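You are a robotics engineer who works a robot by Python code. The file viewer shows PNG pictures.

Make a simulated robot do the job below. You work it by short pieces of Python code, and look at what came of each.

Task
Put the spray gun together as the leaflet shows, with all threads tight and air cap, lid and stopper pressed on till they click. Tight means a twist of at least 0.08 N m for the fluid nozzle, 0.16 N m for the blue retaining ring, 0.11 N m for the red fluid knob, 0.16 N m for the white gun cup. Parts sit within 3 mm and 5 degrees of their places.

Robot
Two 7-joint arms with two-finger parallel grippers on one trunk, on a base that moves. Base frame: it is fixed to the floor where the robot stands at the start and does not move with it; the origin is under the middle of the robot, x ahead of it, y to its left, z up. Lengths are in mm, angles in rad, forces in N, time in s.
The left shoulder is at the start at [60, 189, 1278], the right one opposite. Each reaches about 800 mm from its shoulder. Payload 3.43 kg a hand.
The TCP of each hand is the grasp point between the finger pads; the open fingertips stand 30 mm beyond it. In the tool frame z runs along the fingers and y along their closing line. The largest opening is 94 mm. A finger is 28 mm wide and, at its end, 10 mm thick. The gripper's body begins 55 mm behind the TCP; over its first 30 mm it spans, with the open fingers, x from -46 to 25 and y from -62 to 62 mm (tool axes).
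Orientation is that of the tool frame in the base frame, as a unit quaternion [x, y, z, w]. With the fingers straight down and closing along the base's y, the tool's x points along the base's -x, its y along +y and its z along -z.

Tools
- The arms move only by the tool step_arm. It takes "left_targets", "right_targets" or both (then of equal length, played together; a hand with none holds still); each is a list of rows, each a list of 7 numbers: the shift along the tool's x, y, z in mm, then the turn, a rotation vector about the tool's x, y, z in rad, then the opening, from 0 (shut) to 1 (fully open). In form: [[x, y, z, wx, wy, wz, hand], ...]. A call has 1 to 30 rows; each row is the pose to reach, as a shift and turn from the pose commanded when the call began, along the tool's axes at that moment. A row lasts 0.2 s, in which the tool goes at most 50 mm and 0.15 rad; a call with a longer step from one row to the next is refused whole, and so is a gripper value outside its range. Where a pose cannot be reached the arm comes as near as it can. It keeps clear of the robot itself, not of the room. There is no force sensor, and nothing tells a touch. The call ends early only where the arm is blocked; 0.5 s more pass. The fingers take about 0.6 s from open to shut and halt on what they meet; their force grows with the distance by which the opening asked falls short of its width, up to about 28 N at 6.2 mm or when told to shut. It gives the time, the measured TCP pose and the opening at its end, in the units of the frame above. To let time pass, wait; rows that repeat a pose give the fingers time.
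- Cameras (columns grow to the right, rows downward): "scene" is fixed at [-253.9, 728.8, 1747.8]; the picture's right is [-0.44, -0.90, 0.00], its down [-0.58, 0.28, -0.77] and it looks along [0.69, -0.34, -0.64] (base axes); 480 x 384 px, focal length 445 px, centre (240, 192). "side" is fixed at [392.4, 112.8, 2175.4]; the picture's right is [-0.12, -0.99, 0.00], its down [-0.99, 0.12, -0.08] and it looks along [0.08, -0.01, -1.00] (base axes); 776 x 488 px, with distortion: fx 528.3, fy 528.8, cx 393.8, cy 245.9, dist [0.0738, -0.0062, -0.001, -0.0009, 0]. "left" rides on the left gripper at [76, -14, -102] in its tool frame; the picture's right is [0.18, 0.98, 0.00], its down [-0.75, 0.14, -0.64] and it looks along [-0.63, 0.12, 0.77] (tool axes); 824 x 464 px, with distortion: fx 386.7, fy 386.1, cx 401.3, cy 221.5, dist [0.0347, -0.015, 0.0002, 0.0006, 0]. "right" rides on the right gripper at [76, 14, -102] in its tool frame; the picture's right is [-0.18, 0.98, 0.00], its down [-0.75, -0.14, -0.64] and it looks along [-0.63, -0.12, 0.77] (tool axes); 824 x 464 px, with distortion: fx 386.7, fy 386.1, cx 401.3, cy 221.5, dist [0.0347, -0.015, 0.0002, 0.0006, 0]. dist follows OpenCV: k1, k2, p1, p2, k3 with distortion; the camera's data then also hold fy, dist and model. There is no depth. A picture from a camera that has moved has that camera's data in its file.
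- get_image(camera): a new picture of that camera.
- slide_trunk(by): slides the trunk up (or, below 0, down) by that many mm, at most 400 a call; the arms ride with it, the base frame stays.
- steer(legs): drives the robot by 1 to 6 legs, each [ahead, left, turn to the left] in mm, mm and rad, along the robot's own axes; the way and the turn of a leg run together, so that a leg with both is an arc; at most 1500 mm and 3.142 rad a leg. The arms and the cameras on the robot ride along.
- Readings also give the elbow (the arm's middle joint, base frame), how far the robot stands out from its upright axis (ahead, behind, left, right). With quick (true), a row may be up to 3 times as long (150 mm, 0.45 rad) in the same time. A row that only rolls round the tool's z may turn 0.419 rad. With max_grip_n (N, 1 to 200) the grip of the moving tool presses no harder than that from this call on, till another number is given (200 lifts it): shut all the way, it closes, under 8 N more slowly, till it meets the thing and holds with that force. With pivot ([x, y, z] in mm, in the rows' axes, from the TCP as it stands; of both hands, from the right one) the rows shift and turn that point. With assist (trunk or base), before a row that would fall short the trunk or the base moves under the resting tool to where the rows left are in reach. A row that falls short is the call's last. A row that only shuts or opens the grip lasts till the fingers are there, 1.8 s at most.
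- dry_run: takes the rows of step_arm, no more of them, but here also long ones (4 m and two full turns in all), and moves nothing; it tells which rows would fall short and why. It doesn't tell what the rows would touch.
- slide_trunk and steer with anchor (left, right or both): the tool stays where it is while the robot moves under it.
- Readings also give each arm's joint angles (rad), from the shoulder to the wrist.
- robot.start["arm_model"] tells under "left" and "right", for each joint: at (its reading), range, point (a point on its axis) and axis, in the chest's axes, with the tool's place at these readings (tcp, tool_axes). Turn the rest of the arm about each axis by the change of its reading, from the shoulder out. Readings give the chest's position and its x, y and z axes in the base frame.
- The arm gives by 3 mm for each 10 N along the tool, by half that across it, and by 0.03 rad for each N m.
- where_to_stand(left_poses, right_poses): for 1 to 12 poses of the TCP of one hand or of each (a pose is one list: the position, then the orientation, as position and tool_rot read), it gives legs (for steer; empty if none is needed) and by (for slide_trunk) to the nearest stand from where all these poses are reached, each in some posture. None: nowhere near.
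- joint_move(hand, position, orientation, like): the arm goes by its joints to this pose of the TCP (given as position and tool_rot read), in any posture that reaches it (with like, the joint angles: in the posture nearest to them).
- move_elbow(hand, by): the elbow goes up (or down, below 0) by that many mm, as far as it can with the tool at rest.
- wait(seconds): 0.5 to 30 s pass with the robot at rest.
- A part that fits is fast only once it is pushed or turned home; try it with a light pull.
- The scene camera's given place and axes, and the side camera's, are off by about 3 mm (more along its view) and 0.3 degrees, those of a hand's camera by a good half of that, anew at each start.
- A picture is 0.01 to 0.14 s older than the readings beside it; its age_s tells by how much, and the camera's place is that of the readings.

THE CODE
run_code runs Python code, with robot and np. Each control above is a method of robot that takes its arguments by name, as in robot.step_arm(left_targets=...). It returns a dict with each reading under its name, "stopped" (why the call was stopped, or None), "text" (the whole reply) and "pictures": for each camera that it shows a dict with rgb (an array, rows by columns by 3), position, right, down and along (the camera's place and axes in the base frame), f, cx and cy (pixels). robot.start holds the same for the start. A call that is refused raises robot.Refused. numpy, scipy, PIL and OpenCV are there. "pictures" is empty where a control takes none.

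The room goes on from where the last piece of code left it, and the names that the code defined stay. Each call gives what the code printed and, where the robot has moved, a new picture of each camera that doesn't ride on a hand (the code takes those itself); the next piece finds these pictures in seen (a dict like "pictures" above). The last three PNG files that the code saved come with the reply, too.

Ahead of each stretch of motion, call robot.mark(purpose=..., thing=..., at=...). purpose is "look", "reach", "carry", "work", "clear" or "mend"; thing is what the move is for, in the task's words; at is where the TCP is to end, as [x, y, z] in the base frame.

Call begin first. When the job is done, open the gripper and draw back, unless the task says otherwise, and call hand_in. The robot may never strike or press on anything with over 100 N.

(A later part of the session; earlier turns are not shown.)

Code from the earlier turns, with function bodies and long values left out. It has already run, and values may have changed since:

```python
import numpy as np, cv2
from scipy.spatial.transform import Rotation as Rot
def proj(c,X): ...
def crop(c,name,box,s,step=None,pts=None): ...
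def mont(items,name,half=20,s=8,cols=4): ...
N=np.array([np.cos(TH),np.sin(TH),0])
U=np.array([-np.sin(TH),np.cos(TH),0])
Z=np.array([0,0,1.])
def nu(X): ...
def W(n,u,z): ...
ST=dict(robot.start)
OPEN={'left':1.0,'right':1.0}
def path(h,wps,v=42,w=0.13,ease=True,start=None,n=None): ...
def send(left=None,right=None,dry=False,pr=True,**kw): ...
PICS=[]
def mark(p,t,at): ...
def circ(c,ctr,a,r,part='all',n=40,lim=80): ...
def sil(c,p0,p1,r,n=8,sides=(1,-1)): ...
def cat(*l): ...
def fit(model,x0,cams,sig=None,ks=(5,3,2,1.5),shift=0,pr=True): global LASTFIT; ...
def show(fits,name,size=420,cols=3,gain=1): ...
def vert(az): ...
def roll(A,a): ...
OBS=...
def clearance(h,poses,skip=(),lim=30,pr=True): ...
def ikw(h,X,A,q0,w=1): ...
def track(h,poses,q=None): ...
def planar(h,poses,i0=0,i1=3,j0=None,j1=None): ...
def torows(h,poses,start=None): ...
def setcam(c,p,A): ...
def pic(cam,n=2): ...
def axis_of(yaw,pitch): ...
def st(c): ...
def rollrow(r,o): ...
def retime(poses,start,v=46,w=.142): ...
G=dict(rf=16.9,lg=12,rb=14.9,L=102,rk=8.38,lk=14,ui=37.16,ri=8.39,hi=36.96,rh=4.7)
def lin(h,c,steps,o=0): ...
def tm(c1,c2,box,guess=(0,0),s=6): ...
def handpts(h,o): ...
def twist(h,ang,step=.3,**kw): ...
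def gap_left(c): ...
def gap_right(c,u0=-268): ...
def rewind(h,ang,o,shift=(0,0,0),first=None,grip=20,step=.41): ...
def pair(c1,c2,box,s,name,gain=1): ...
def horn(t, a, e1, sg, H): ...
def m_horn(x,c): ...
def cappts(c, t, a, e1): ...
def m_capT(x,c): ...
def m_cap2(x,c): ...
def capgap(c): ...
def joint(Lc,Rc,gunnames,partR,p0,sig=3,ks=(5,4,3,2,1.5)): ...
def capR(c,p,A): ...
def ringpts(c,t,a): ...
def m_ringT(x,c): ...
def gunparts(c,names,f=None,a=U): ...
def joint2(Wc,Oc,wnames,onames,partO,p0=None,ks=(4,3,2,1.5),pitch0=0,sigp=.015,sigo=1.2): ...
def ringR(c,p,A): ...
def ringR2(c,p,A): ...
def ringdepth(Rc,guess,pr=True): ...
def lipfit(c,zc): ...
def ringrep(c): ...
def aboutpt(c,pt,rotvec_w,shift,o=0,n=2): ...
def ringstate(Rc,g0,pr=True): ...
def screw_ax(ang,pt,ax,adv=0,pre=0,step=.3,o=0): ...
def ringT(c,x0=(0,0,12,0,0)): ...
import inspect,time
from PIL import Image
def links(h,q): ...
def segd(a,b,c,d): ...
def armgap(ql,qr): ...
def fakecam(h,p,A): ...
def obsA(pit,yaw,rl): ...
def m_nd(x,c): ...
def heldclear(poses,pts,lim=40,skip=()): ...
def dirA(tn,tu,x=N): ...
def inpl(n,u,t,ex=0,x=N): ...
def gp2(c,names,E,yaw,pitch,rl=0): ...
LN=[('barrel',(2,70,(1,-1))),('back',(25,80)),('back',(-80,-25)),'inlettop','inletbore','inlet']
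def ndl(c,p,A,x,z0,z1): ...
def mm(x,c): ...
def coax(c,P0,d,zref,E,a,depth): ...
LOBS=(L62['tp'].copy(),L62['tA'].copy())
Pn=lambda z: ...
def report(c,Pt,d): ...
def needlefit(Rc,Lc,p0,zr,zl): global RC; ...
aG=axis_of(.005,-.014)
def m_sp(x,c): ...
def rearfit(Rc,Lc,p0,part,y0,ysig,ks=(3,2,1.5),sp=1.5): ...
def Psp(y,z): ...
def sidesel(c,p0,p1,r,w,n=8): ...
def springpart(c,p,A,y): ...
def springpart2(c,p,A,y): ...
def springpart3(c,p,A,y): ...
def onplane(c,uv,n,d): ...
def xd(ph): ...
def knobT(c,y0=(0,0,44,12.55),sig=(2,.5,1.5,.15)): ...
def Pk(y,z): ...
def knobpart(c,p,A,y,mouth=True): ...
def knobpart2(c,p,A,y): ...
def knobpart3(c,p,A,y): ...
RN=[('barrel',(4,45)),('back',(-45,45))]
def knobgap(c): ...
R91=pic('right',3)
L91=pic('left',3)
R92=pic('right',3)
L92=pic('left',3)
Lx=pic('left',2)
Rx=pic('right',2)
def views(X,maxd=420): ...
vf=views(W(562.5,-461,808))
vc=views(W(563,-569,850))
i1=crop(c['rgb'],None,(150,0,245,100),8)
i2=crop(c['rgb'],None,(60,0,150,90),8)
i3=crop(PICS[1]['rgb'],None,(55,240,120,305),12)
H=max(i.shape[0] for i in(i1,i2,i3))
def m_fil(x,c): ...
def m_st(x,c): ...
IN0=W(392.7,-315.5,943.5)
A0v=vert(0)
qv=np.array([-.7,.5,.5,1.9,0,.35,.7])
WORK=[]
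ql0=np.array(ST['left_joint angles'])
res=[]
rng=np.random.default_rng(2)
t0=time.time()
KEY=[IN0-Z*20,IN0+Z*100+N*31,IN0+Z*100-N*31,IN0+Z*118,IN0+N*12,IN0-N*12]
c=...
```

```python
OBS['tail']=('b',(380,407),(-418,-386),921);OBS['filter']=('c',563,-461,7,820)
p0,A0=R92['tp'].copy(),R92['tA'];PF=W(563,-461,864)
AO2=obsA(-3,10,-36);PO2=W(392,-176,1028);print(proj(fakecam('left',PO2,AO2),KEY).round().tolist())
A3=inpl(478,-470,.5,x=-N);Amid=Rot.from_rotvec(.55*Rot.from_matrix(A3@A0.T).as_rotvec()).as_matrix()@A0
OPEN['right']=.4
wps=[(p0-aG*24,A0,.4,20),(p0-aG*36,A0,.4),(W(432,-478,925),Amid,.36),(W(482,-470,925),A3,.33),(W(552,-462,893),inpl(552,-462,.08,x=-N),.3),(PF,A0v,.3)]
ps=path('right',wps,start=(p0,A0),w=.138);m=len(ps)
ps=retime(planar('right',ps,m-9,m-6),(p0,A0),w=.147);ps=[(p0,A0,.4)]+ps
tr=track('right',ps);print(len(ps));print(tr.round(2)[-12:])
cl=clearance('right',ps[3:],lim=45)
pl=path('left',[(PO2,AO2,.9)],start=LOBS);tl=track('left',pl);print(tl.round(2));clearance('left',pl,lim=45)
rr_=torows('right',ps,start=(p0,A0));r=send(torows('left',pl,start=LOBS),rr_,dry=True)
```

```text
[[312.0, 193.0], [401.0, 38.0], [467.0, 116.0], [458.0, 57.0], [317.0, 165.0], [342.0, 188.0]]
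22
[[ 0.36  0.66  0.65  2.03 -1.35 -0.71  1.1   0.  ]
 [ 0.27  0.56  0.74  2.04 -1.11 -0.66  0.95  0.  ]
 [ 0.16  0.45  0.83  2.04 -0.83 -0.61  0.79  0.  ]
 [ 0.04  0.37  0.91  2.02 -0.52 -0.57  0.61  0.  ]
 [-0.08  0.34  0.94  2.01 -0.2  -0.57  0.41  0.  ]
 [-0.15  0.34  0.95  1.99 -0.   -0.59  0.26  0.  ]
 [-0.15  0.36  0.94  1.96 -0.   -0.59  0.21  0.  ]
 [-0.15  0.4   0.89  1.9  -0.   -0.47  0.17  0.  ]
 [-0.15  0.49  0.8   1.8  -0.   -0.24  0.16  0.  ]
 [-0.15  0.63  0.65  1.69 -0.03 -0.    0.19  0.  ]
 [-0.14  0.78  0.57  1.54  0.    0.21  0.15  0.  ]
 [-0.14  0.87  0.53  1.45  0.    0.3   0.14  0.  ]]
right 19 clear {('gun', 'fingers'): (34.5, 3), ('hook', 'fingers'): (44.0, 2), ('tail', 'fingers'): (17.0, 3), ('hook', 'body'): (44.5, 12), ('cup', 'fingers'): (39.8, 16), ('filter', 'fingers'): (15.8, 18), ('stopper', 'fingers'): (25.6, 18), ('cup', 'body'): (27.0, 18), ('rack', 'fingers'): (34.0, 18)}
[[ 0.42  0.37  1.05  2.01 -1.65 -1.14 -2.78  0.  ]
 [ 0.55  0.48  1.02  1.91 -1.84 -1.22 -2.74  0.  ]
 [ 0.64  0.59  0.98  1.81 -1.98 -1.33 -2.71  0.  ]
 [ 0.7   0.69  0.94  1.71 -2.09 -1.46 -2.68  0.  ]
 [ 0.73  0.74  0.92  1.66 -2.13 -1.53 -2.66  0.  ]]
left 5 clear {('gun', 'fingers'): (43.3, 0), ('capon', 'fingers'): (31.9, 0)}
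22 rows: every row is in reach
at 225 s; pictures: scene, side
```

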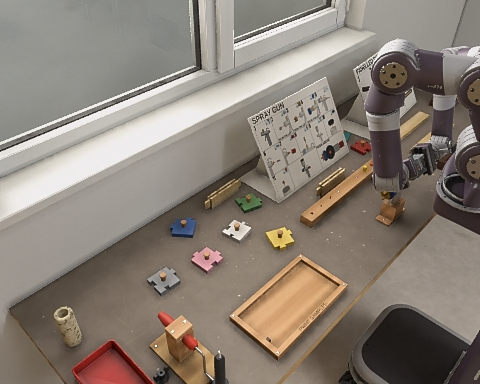

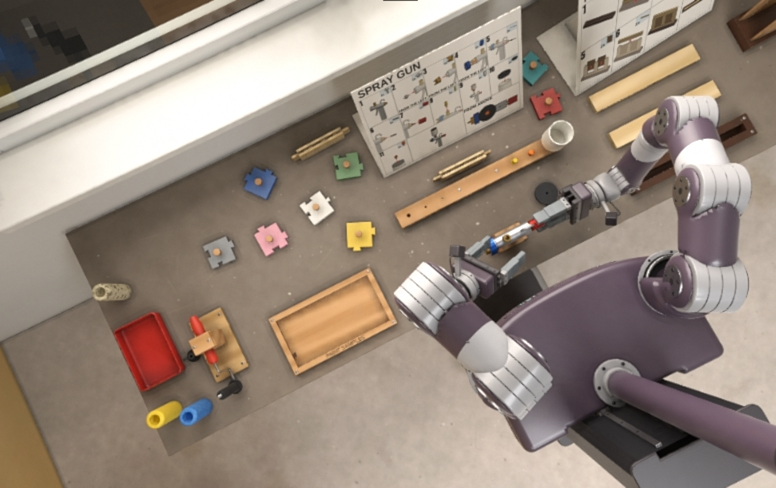

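```python
PO2=W(401,-176,1026);pl=path('left',[(PO2,AO2,1.)],start=LOBS)
mark('clear','red fluid knob',ps[3][0]);r=send(right=rr_[:4],pr=False);R93=pic('right',3);L93=pic('left',2)
mark('reach','filter',W(563,-461,838));r=send(torows('left',pl,start=LOBS),torows('right',ps[4:],start=ps[3][:2]))
R94=pic('right',3);L94=pic('left',3);print(nu(R94['tp']),nu(L94['tp']))
def m_fil2(x,c):
    b=W(x[0],x[1],799.5);t=b+Z*x[2]
    return cat(circ(c,t,Z,x[3],'all'),sil(c,b+Z*4,t,x[3]),circ(c,b,Z,x[4],'near'))
XF=fit(m_fil2,[563,-460.5,19.5,5.5,7],[R94],sig=[4,4,1,.3,.3],ks=(6,4,3,2,1.5));show(LASTFIT,'f.png',500)
Image.fromarray(np.vstack([R94['rgb'],L94['rgb']])).save('a.png');crop(R93['rgb'],'b.png',(340,50,470,190),5)
```

```text
t 232.6 stopped None
  left [ 401.41  -174.861 1026.8  ] w 92.3 q [ 0.709  0.74   0.913  1.641 -2.11  -1.541 -2.641]
  right [ 562.386 -460.196  864.6  ] w 28.0 q [-0.145  0.855  0.545  1.443  0.002  0.307  0.145]
  ! left joints allow a turn about the tool's z of: [0.349, -5.76]
  ! right joints allow a turn about the tool's z of: [2.793, -3.142]
[ 561.669 -459.952  863.997] [ 402.843 -173.914 1027.848]
fit [ 563.281 -458.175   19.223    5.304    6.798] rms 0.57 n ['73/76']
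at 233 s; pictures: scene, side, f.png, a.png, b.png
```

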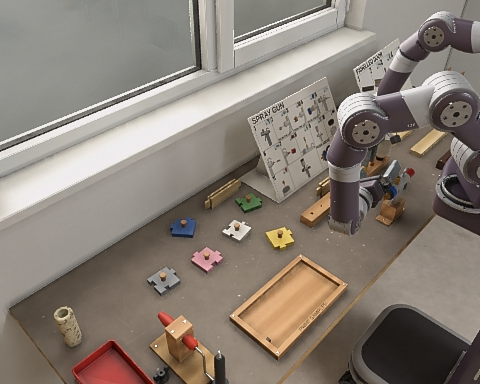

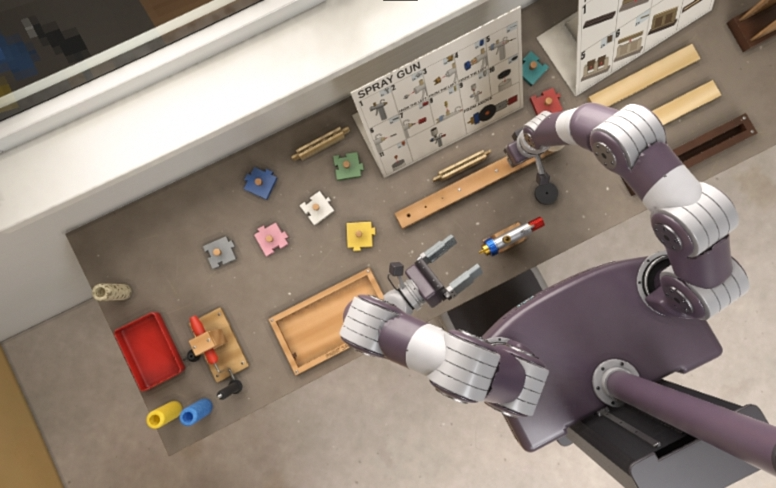

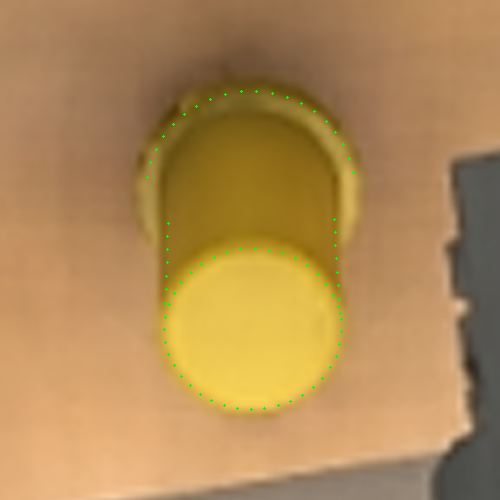

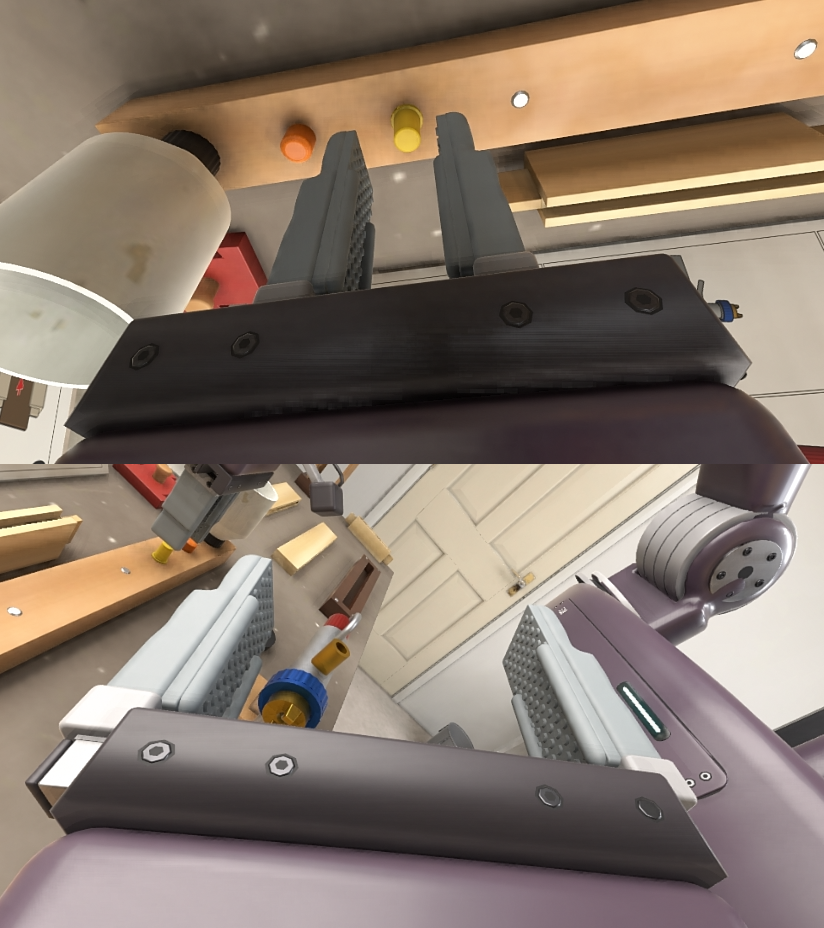

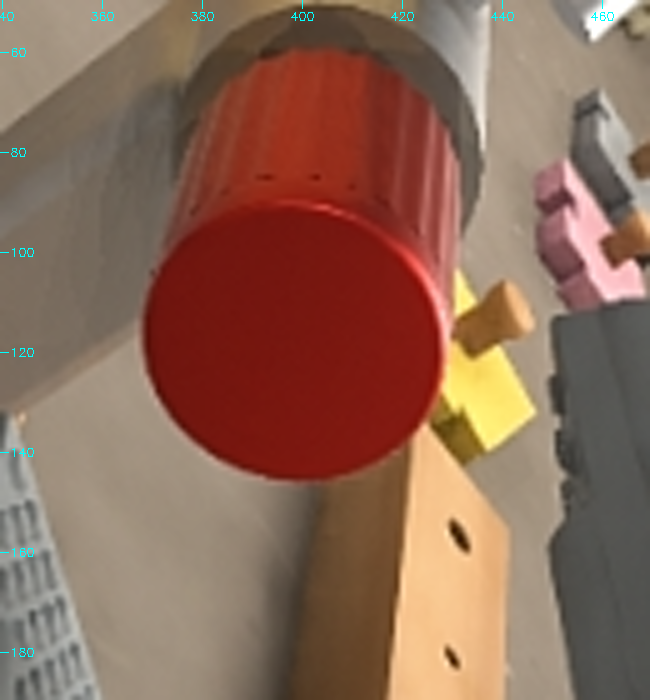

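```python
PG=W(563.0,-458.6,837.2)
ps=[(PG+Z*11,A0v,.27),(PG,A0v,.23)]
rows=torows('right',ps,start=st(R94));rows.append(rollrow(rows[-1],0))
r=send(right=rows,max_grip_n=14)
R95=pic('right',3);print(nu(R95['tp']),[nu(a).round(3) for a in R95['tA'].T])
def filT(c,y0,sig):
    def m(y,c):
        p,A=st(c);a=A[:,2];f=p+A@[y[0],y[1],y[2]];t=f-a*y[3]
        return cat(circ(c,t,a,y[4],(-60,60)),circ(c,t,a,y[4],(130,190)),circ(c,f,a,y[5],(-50,30)))
    y=fit(m,y0,[c],sig=sig,ks=(5,3,2,1.5));show(LASTFIT,'f.png',700);return y
yf=filT(R95,(0,0,R95['tp'][2]-799.5,19.3,5.5,7.3),(2,.4,.5,.6,.2,.3))
Image.fromarray(R95['rgb']).save('a.png')
```

```text
t 234.2 stopped None
  left [ 401.351 -174.733 1026.8  ] w 92.3 q [ 0.709  0.74   0.913  1.641 -2.11  -1.541 -2.641]
  right [ 564.296 -458.768  837.7  ] w 10.7 q [-0.147  0.935  0.55   1.384  0.01   0.272  0.143]
  ! right joints allow a turn about the tool's z of: [2.793, -3.142]
[ 564.14  -459.233  837.467] [array([-1.   ,  0.004,  0.002]), array([0.004, 1.   , 0.001]), array([-0.002,  0.001, -1.   ])]
fit [-0.709 -0.189 37.875 19.911  5.199  7.612] rms 0.34 n ['42/60']
at 234 s; pictures: scene, side, f.png, a.png
```

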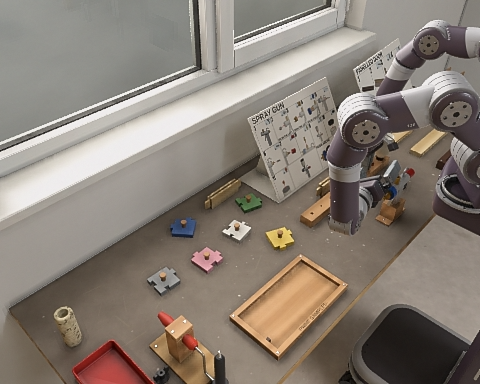

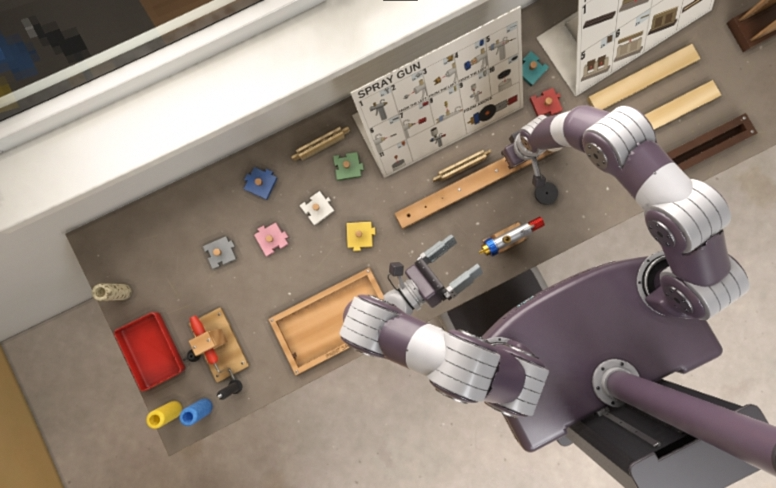

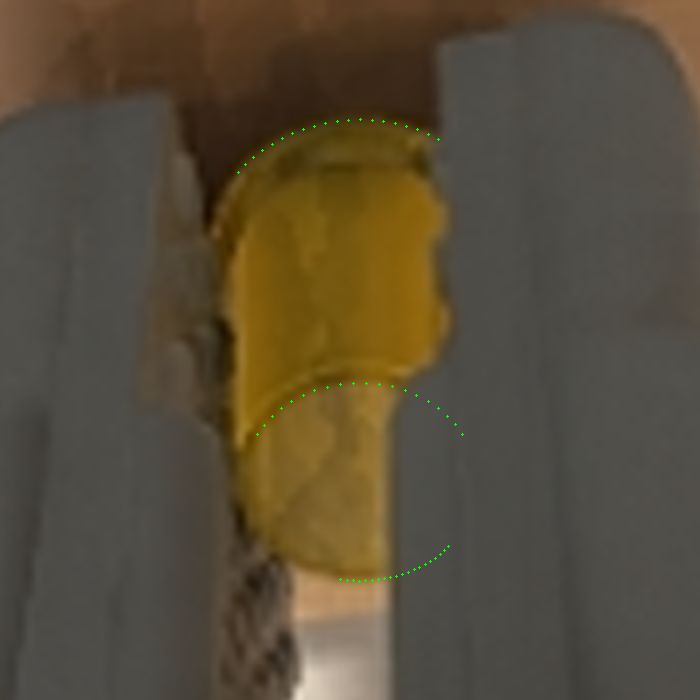

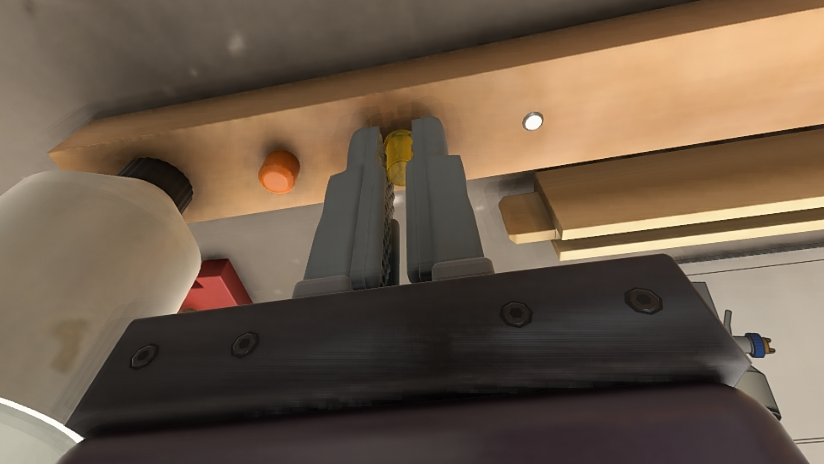

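```python
OBS.pop('filter',None);OBS['inlet']=('c',393,-315.7,9,944)
p0,A0=st(R95);IN1=W(393,-315.7,943.0);PP=IN1+Z*64
wps=[(p0+Z*26,A0,0,20),(W(552,-450,905),A0v,0),(W(440,-350,1012),A0v,0),(PP+Z*6,A0v,0),(PP,A0v,0,20)]
ps=path('right',wps,start=(p0,A0));tr=track('right',ps);print(len(ps));print(tr.round(2));print([armgap(np.array(ST['left_joint angles']),b[:7])[0] for b in tr])
clearance('right',ps,lim=45);heldclear(ps[2:],np.array([[0,0,38],[0,0,54.]]),45)
rows=torows('right',ps,start=(p0,A0));r=send(right=rows,dry=True)
if 'every row' in r['text']:
    mark('carry','filter',IN1+Z*38);r=send(right=rows)
    R96=pic('right',3);L96=pic('left',3);print(nu(R96['tp']))
    Image.fromarray(np.vstack([R96['rgb'],L96['rgb']])).save('a.png')
    Image.fromarray(np.hstack([crop(R96['rgb'],None,(350,70,450,200),7),crop(L96['rgb'],None,(295,115,405,245),7)])).save('b.png')
```

```text
10
[[-0.14  0.91  0.55  1.4   0.01  0.28  0.14  0.  ]
 [-0.15  0.84  0.55  1.46  0.01  0.3   0.15  0.  ]
 [-0.18  0.72  0.56  1.55  0.01  0.31  0.18  0.  ]
 [-0.24  0.61  0.57  1.65  0.    0.31  0.24  0.  ]
 [-0.31  0.51  0.58  1.75  0.    0.3   0.31  0.  ]
 [-0.4   0.42  0.57  1.83  0.    0.32  0.39  0.  ]
 [-0.49  0.33  0.56  1.9   0.    0.34  0.49  0.  ]
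 [-0.59  0.27  0.56  1.95  0.    0.35  0.59  0.  ]
 [-0.7   0.25  0.57  1.99  0.    0.34  0.7   0.  ]
 [-0.74  0.25  0.58  1.99  0.    0.32  0.73  0.  ]]
[221, 215, 203, 176, 146, 118, 93, 70, 46, 37]
right 10 clear {('rack', 'fingers'): (16.8, 0), ('stopper', 'fingers'): (31.6, 0), ('cup', 'body'): (16.8, 0), ('inlet', 'fingers'): (33.0, 9), ('hook', 'fingers'): (35.6, 7)}
held {'gun': (29.0, 7), 'inlet': (9.0, 7), 'hook': (32.0, 6), 'capon': (34.4, 7)}
10 rows: every row is in reach
t 236.8 stopped None
  left [ 401.41  -174.861 1026.9  ] w 92.3 q [ 0.707  0.742  0.911  1.641 -2.107 -1.541 -2.641]
  right [ 391.139 -315.143 1006.9  ] w 10.7 q [-0.747  0.237  0.592  1.986 -0.017  0.325  0.763]
  ! right joints allow a turn about the tool's z of: [2.269, -3.665]
[ 390.998 -315.178 1006.501]
at 237 s; pictures: scene, side, a.png, b.png
```

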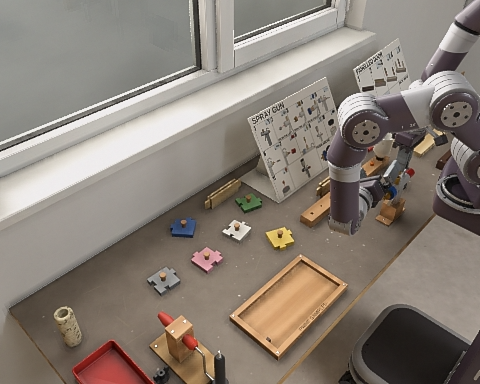

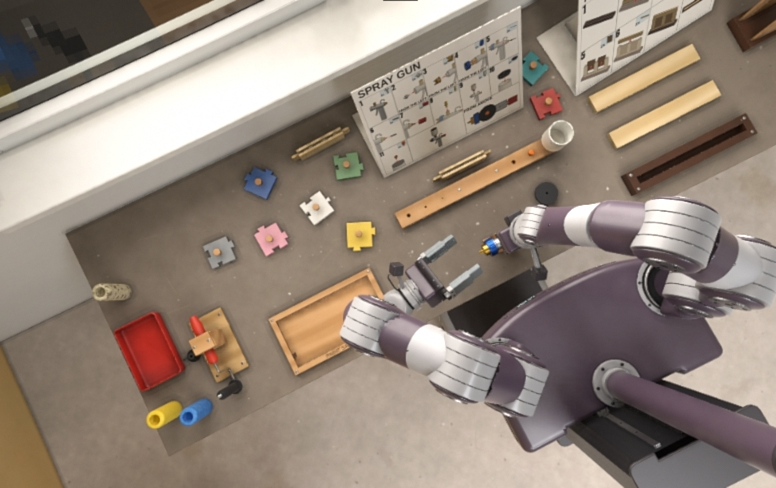

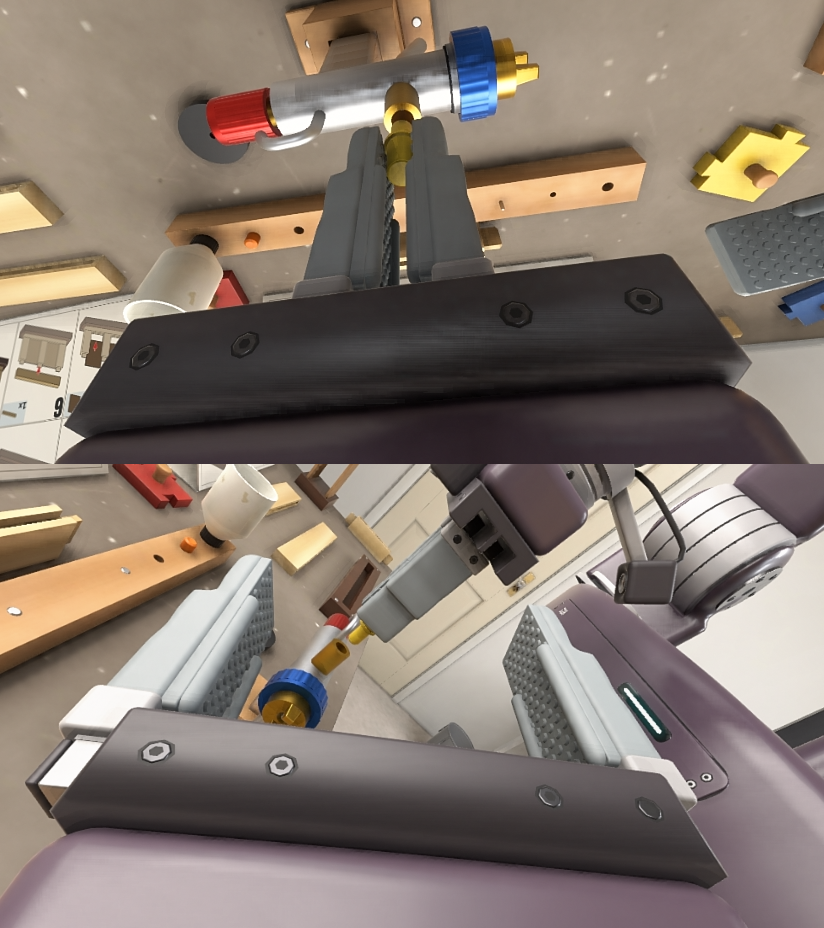

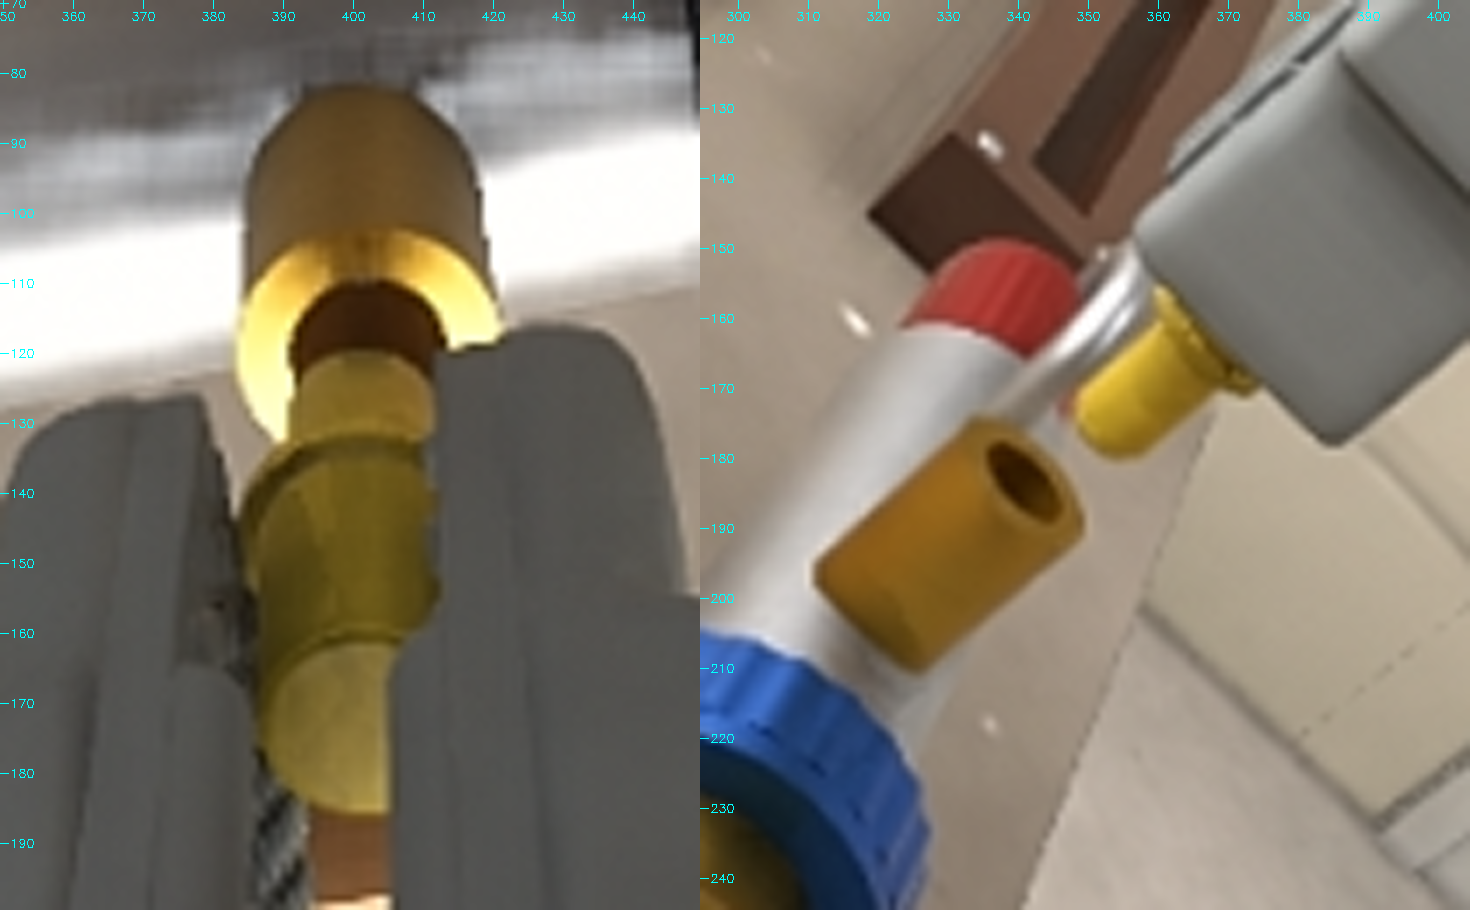

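```python
def upof(yaw,pitch,rl):
    a=axis_of(yaw,pitch);up=Rot.from_rotvec(a*rl).apply(np.cross(N,a));return a,up/np.linalg.norm(up)
def gp3(c,names,yaw,pitch,rl):
    a,up=upof(yaw,pitch,rl);E=IN1-up*G['hi']-a*(G['L']+G['lk']-G['ui']);l=gp2(c,names,E,yaw,pitch,rl);f=E+a*116
    for nm in names:
        k,arg=(nm if isinstance(nm,tuple) else (nm,None))
        if k=='knob': l.append(sil(c,E+a*6,E-a*16,12.75,6,sides=arg or (1,-1)))
        if k=='ringfront': l.append(circ(c,f+a*8,a,21.2,arg or 'all'))
    return l
GP=[.005,-.015,0.]
def topfit(Rc,Lc,p0,part,y0,ysig,ks=(3,2,1.5),sp=1.5,sl=.8,sg=(.004,.005,.008),reset=True):
    if reset: setcam(Lc,*LOBS)
    A=Rc['tA'];pref=Rc['tp'].copy()
    def mm(x,c):
        d=W(*x[:3])-pref if c['cam']=='right' else W(*x[3:6]);p=W(*x[:3])
        l=gp3(c,RN if c['cam']=='right' else LN,*x[6:9])+part(c,p,A,x[9:])
        X,T=cat(*l);return X-d,T
    x=fit(mm,[*nu(p0),0,0,0,*GP,*y0],[Rc,Lc],sig=[sp,sp,sp,sl,sl,sl,*sg,*ysig],ks=ks);show(LASTFIT,'f.png',800)
    setcam(Rc,W(*x[:3]),A);setcam(Lc,Lc['tp']+W(*x[3:6]),Lc['tA']);return x
G['rh']=4.95
LN=['inlet','inlettop','inletbore','ring',('barrel',(5,45))];RN=[('barrel',(5,55)),'inlet',('inlettop',(-100,70)),('inletbore',(-80,70)),'ring','knob',('back',(-50,50))]
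nop=lambda *a:[]
x=topfit(R96,L96,R96['tp'],nop,[],[],ks=(7,5,3,2),sp=3,sl=3,sg=(.006,.008,.015),reset=False)
def Pf(y,z): return np.array([y[0]+y[4]*(z-35),y[1],z])
def filpart(c,p,A,y):
    P=lambda z:p+A@Pf(y,z);a=P(40)-P(20)
    if c['cam']=='right': return [circ(c,P(y[2]-1),a,y[3],(-75,60)),circ(c,P(37.9),a,7.4,(-55,25))]
    return [sil(c,P(43),P(y[2]-1),y[3],8),circ(c,P(y[2]-.6),a,y[3]-.3,(-60,60))]
x=topfit(R96,L96,R96['tp'],filpart,[-.5,0,53.5,4.5,0],[.8,.15,1.5,.3,.005],ks=(3,2,1.5),sl=1.5,sg=(.006,.008,.015),reset=False)
LOBS=(L96['tp'].copy(),L96['tA'].copy());GP=list(x[6:9]);yf=x[9:];print(GP,yf)
def reportI(c,Pt,d):
    a,up=upof(*GP);X=c['tp']+c['tA']@Pt;e=X-IN1;dep=-e@up;print('depth',round(dep,1),'off',nu(e+up*dep).round(2),'angle mrad',(nu(c['tA']@d/np.linalg.norm(d)+up)*1000).round(0));return dep
df=np.array([yf[4],0,1]);reportI(R96,Pf(yf,yf[2]),df)
```

```text
fit [ 392.324 -315.626 1004.147   -0.808   -1.414   -1.843   -0.001   -0.011   -0.004] rms 0.42 n ['103/108', '72/106'] 
fit [ 391.873 -315.571 1005.207   -0.104   -0.652   -0.332    0.001   -0.019   -0.002   -1.346   -0.185   52.099    5.783    0.002] rms 0.46 n ['139/148', '110/142'] 
[np.float64(0.0013579581805000563), np.float64(-0.018695653305345714), np.float64(-0.0023441420858249097)] [-1.346 -0.185 52.099  5.783  0.002]
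depth -10.1 off [ 0.41 -0.44  0.01] angle mrad [-1. 15. -0.]
at 237 s; pictures: f.png
```

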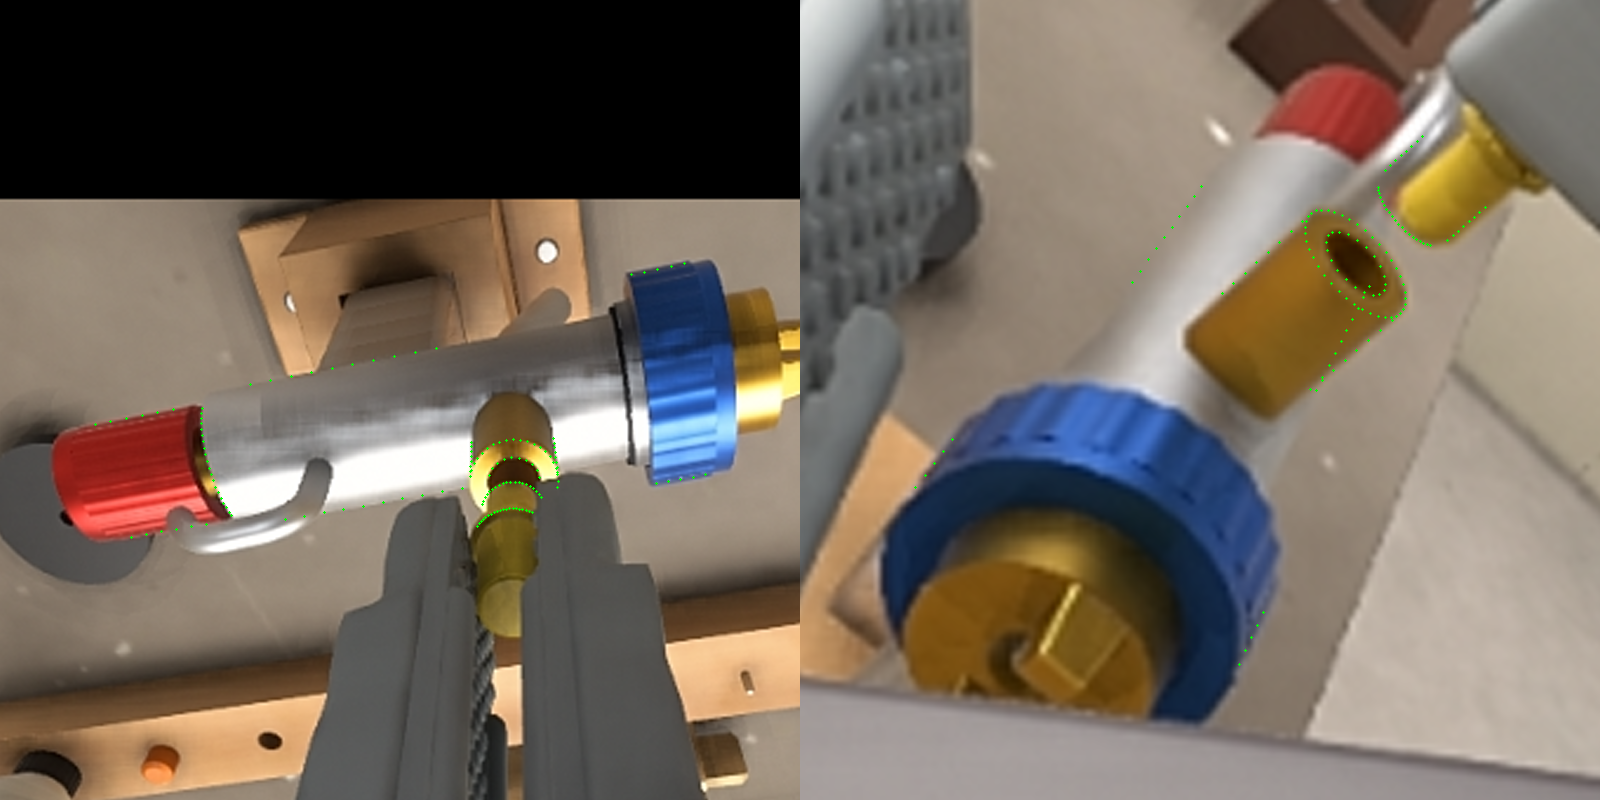

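```python
def chan(c,w):
    d={k:v for k,v in c.items() if k!='sm'};g=np.clip(c['rgb'].astype(float)@np.array(w,float),0,255);d['rgb']=np.repeat(g[...,None],3,2).astype(np.uint8);d['role']='part';return d
def topfit2(Rc,Lc,p0,part,y0,ysig,w=(0,1,-1),ks=(3,2,1.5),sp=1.5,sl=.8,sg=(.004,.005,.008),reset=True):
    if reset: setcam(Lc,*LOBS)
    A=Rc['tA'];pref=Rc['tp'].copy();Lp=chan(Lc,w)
    def mm(x,c):
        d=W(*x[:3])-pref if c['cam']=='right' else W(*x[3:6]);p=W(*x[:3])
        if c is Lp: l=part(c,p,A,x[9:])
        elif c is Lc: l=gp3(c,LN,*x[6:9])
        else: l=gp3(c,RN,*x[6:9])+part(c,p,A,x[9:])
        X,T=cat(*l);return X-d,T
    x=fit(mm,[*nu(p0),0,0,0,*GP,*y0],[Rc,Lc,Lp],sig=[sp,sp,sp,sl,sl,sl,*sg,*ysig],ks=ks);show(LASTFIT,'f.png',560)
    setcam(Rc,W(*x[:3]),A);setcam(Lc,Lc['tp']+W(*x[3:6]),Lc['tA']);return x
G['rh']=4.8
def filpart(c,p,A,y):
    P=lambda z:p+A@Pf(y,z);a=P(40)-P(20)
    if c['cam']=='right': return [circ(c,P(y[2]-1),a,y[3],(-75,60)),sidesel(c,P(49),P(y[2]-1),y[3],-U,4),circ(c,P(37.9),a,7.4,(-55,25))]
    return [sil(c,P(43),P(y[2]-1),y[3],8),circ(c,P(y[2]-.6),a,y[3]-.3,(-60,60))]
LN=['inlet',('inlettop',(40,320)),'inletbore','ring',('back',(-40,20))]
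x=topfit2(R96,L96,R96['tp'],filpart,[-.5,0,53,4.4,0],[.8,.15,1.5,.3,.005],ks=(3,2,1.5),sl=1.5,sg=(.006,.008,.015),reset=False)
LOBS=(L96['tp'].copy(),L96['tA'].copy());GP=list(x[6:9]);yf=x[9:];print(np.array(GP),yf)
df=np.array([yf[4],0,1]);reportI(R96,Pf(yf,yf[2]),df)
Image.fromarray(np.hstack([crop(R96['rgb'],None,(375,95,430,150),14,pts=LASTFIT[0][1]),crop(L96['rgb'],None,(322,150,377,205),14,pts=np.vstack([LASTFIT[1][1],LASTFIT[2][1]]))])).save('b.png')
```

```text
fit [ 391.967 -315.558 1005.038    0.064   -0.043    0.062    0.001   -0.017   -0.004    0.371   -0.077   51.685    4.498    0.002] rms 0.41 n ['129/152', '79/86', '35/36'] 
[ 0.001 -0.017 -0.004] [ 0.371 -0.077 51.685  4.498  0.002]
depth -10.4 off [-1.2  -0.31  0.  ] angle mrad [-2. 13. -0.]
at 237 s; pictures: f.png, b.png
```

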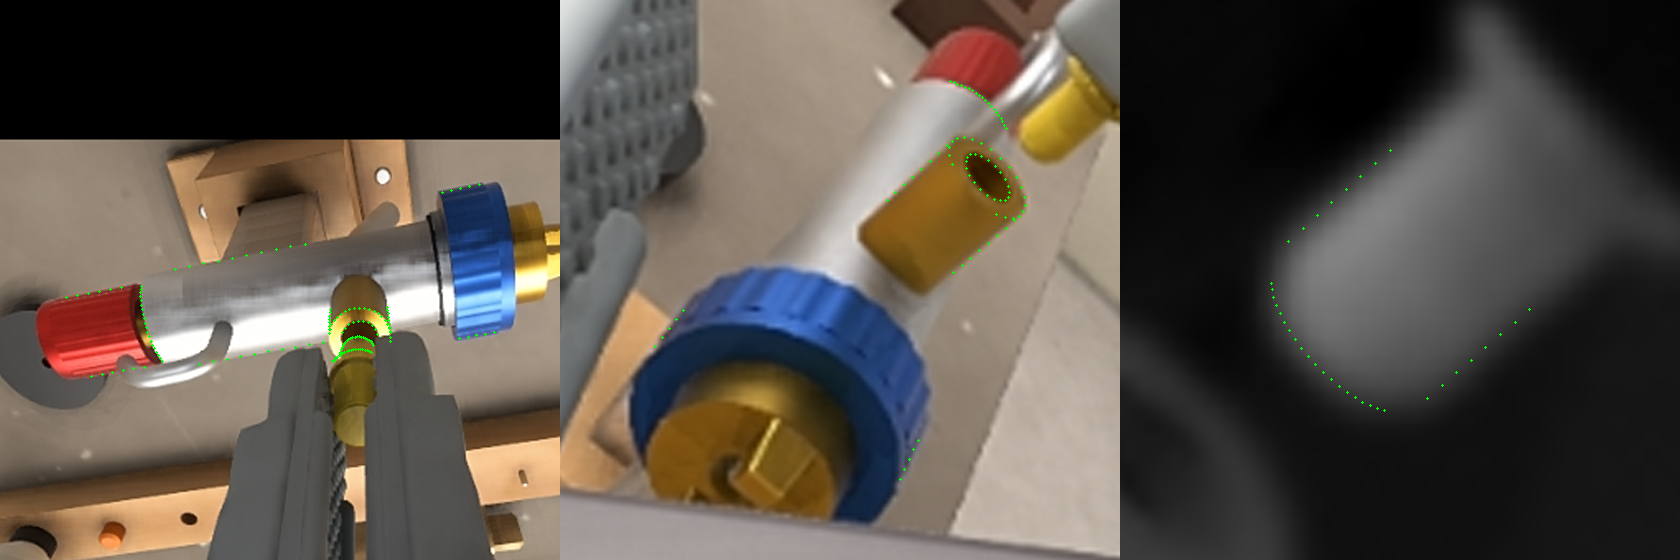

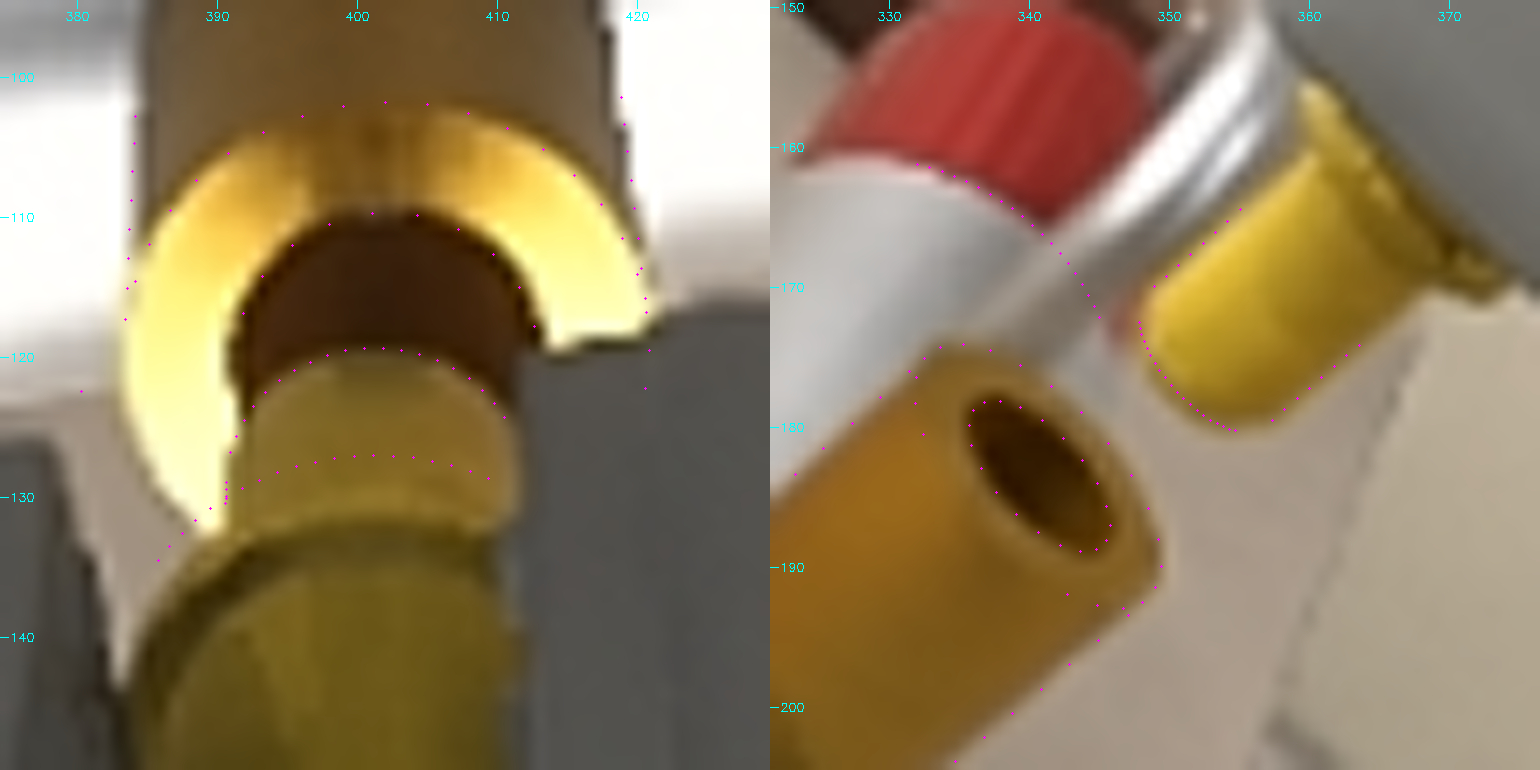

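```python
aI,upI=upof(*GP);Pt=Pf(yf,yf[2])
ps=[(*coax(R96,Pt,df,0,IN1-N*.2,-upI,dp),0) for dp in(-6.5,-2.2)]
r=send(right=torows('right',ps,start=st(R96)))
R97=pic('right',3);L97=pic('left',3)
def filpart2(c,p,A,y):
    P=lambda z:p+A@Pf(y,z);a=P(40)-P(20)
    if c['cam']=='right': return [circ(c,P(y[2]-1),a,y[3],(-75,60))]
    return [sil(c,P(42),P(y[2]-3),y[3],8)]
RN=[('barrel',(5,55)),('inlet',(20,35)),('inlettop',(-100,45)),'ring','knob',('back',(-50,50))]
LN=['inlet',('inlettop',(-110,-60)),('inlettop',(60,110)),('inletbore',(-90,90)),'ring',('back',(-40,-5))]
x=topfit2(R97,L97,ps[-1][0],nop if 0 else filpart2,yf,[.2,.1,.3,.05,.002],ks=(4,3,2,1.5));GP=list(x[6:9]);reportI(R97,Pf(x[9:],x[11]),df)
Image.fromarray(np.hstack([crop(R97['rgb'],None,(375,95,430,150),14,pts=LASTFIT[0][1]),crop(L97['rgb'],None,(322,150,377,205),14,pts=np.vstack([LASTFIT[1][1],LASTFIT[2][1]]))])).save('b.png')
```

```text
t 237.5 stopped None
  left [ 401.385 -174.639 1026.8  ] w 92.3 q [ 0.707  0.742  0.913  1.641 -2.107 -1.541 -2.641]
  right [ 392.28  -314.071  997.3  ] w 10.7 q [-0.756  0.267  0.597  1.965 -0.044  0.321  0.796]
  ! right joints allow a turn about the tool's z of: [2.094, -3.665]
fit [ 392.596 -313.757  997.201   -0.145    0.026   -0.038    0.003   -0.018   -0.001    0.392   -0.104   51.588    4.499    0.002] rms 0.34 n ['103/118', '84/96', '16/16'] 
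depth -2.6 off [-0.77  0.92 -0.02] angle mrad [-2.  2. -0.]
at 238 s; pictures: scene, side, f.png, b.png
```

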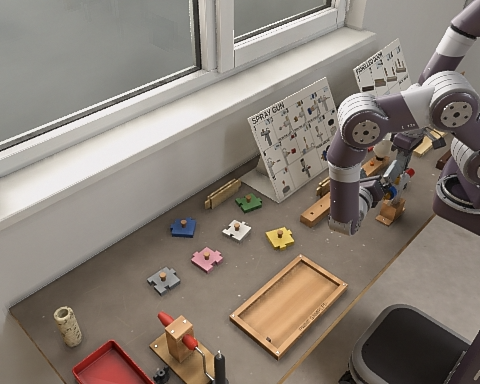

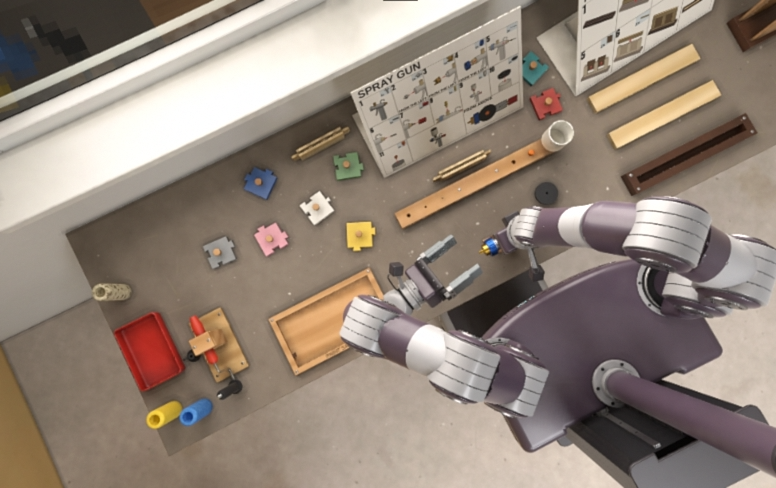

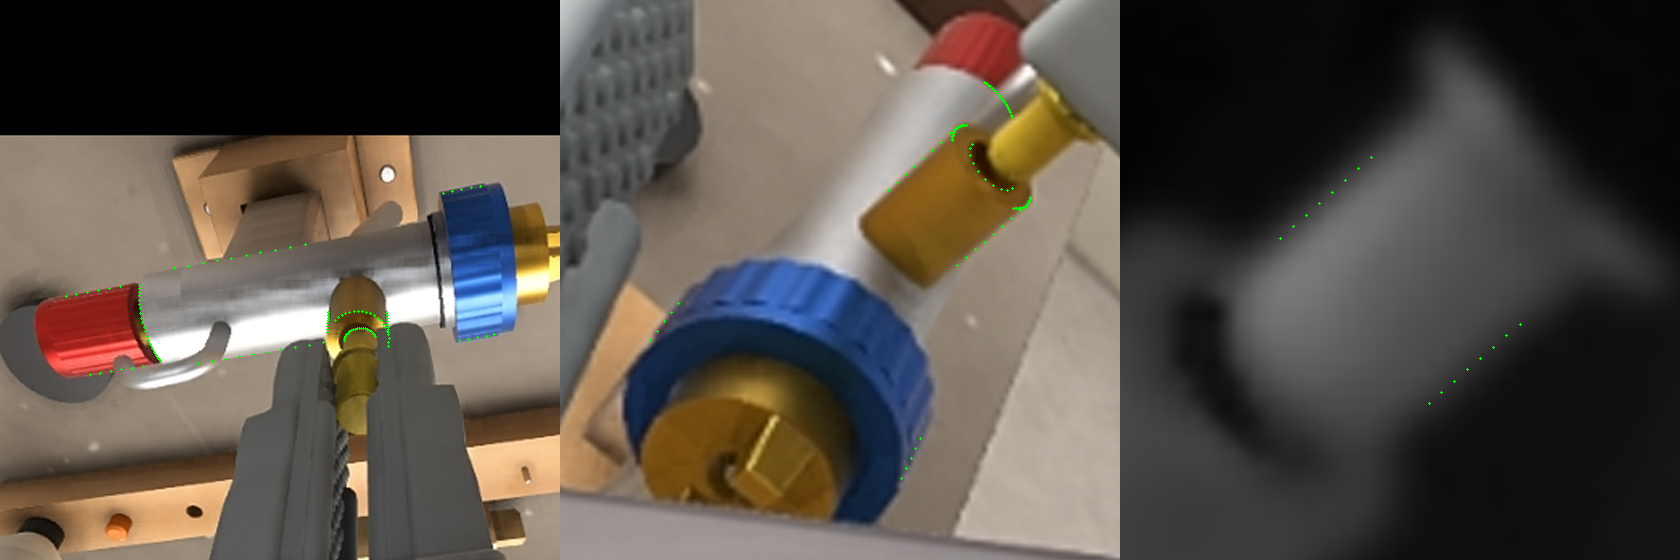

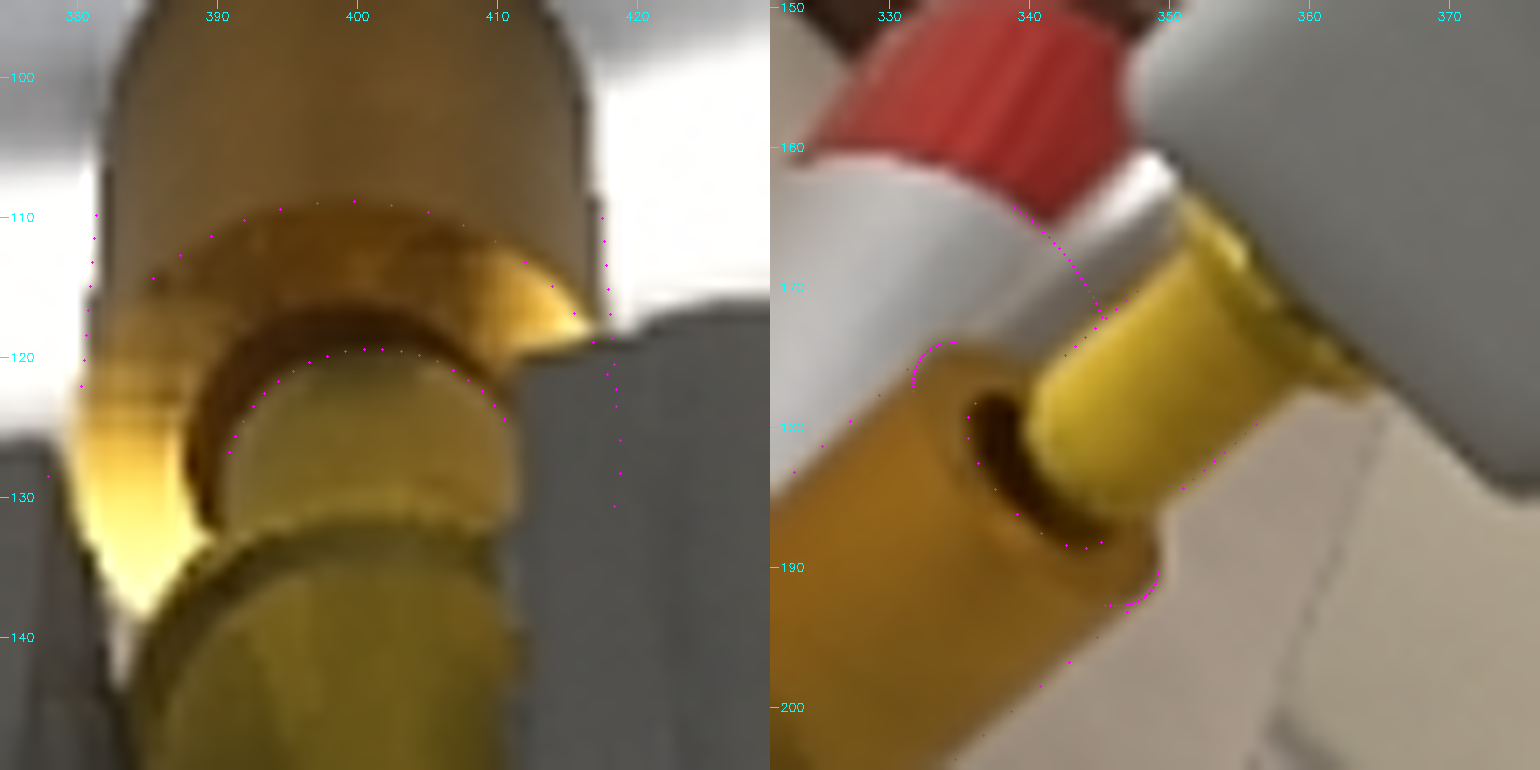

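```python
aI,upI=upof(*GP);yf=x[9:].copy();e=N*.72-U*.85
r=send(right=lin('right',R97,[e-upI*d for d in(.7,2.4,4.8)]))
R98=pic('right',3);L98=pic('left',3)
def filpart3(c,p,A,y):
    P=lambda z:p+A@Pf(y,z);a=P(40)-P(20)
    if c['cam']=='right': return [circ(c,P(37.9),a,7.4,(-55,-54),n=2)]
    return [sil(c,P(41.5),P(y[2]-6),y[3],8)]
LN=['inlet',('inlettop',(-110,-70)),('inlettop',(70,110)),'ring',('back',(-5,25))]
x=topfit2(R98,L98,R97['tp']+e-upI*4,filpart3,yf,[.2,.1,.1,.05,.002],ks=(4,3,2,1.5));reportI(R98,Pf(x[9:],x[11]),df)
print(tm(L97,L98,(262,205,330,255)))
Image.fromarray(np.hstack([crop(R98['rgb'],None,(375,95,430,150),14,pts=LASTFIT[0][1]),crop(L98['rgb'],None,(322,150,377,205),14,pts=np.vstack([LASTFIT[1][1],LASTFIT[2][1]]))])).save('b.png')
```

```text
t 239.1 stopped None
  left [ 401.326 -174.511 1026.8  ] w 92.3 q [ 0.707  0.742  0.911  1.641 -2.107 -1.543 -2.641]
  right [ 392.181 -315.207  991.7  ] w 10.7 q [-0.75   0.278  0.607  1.963 -0.047  0.302  0.794]
  ! right joints allow a turn about the tool's z of: [2.094, -3.665]
fit [ 392.818 -315.132  991.65    -0.073    0.099   -0.083    0.001   -0.017    0.       0.505   -0.112   51.588    4.507    0.002] rms 0.37 n ['81/99', '86/86', '16/16'] 
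depth 2.9 off [-0.62 -0.45  0.01] angle mrad [-1. -0.  0.]
[ 0.372 -0.153  0.979]
at 239 s; pictures: scene, side, f.png, b.png
```

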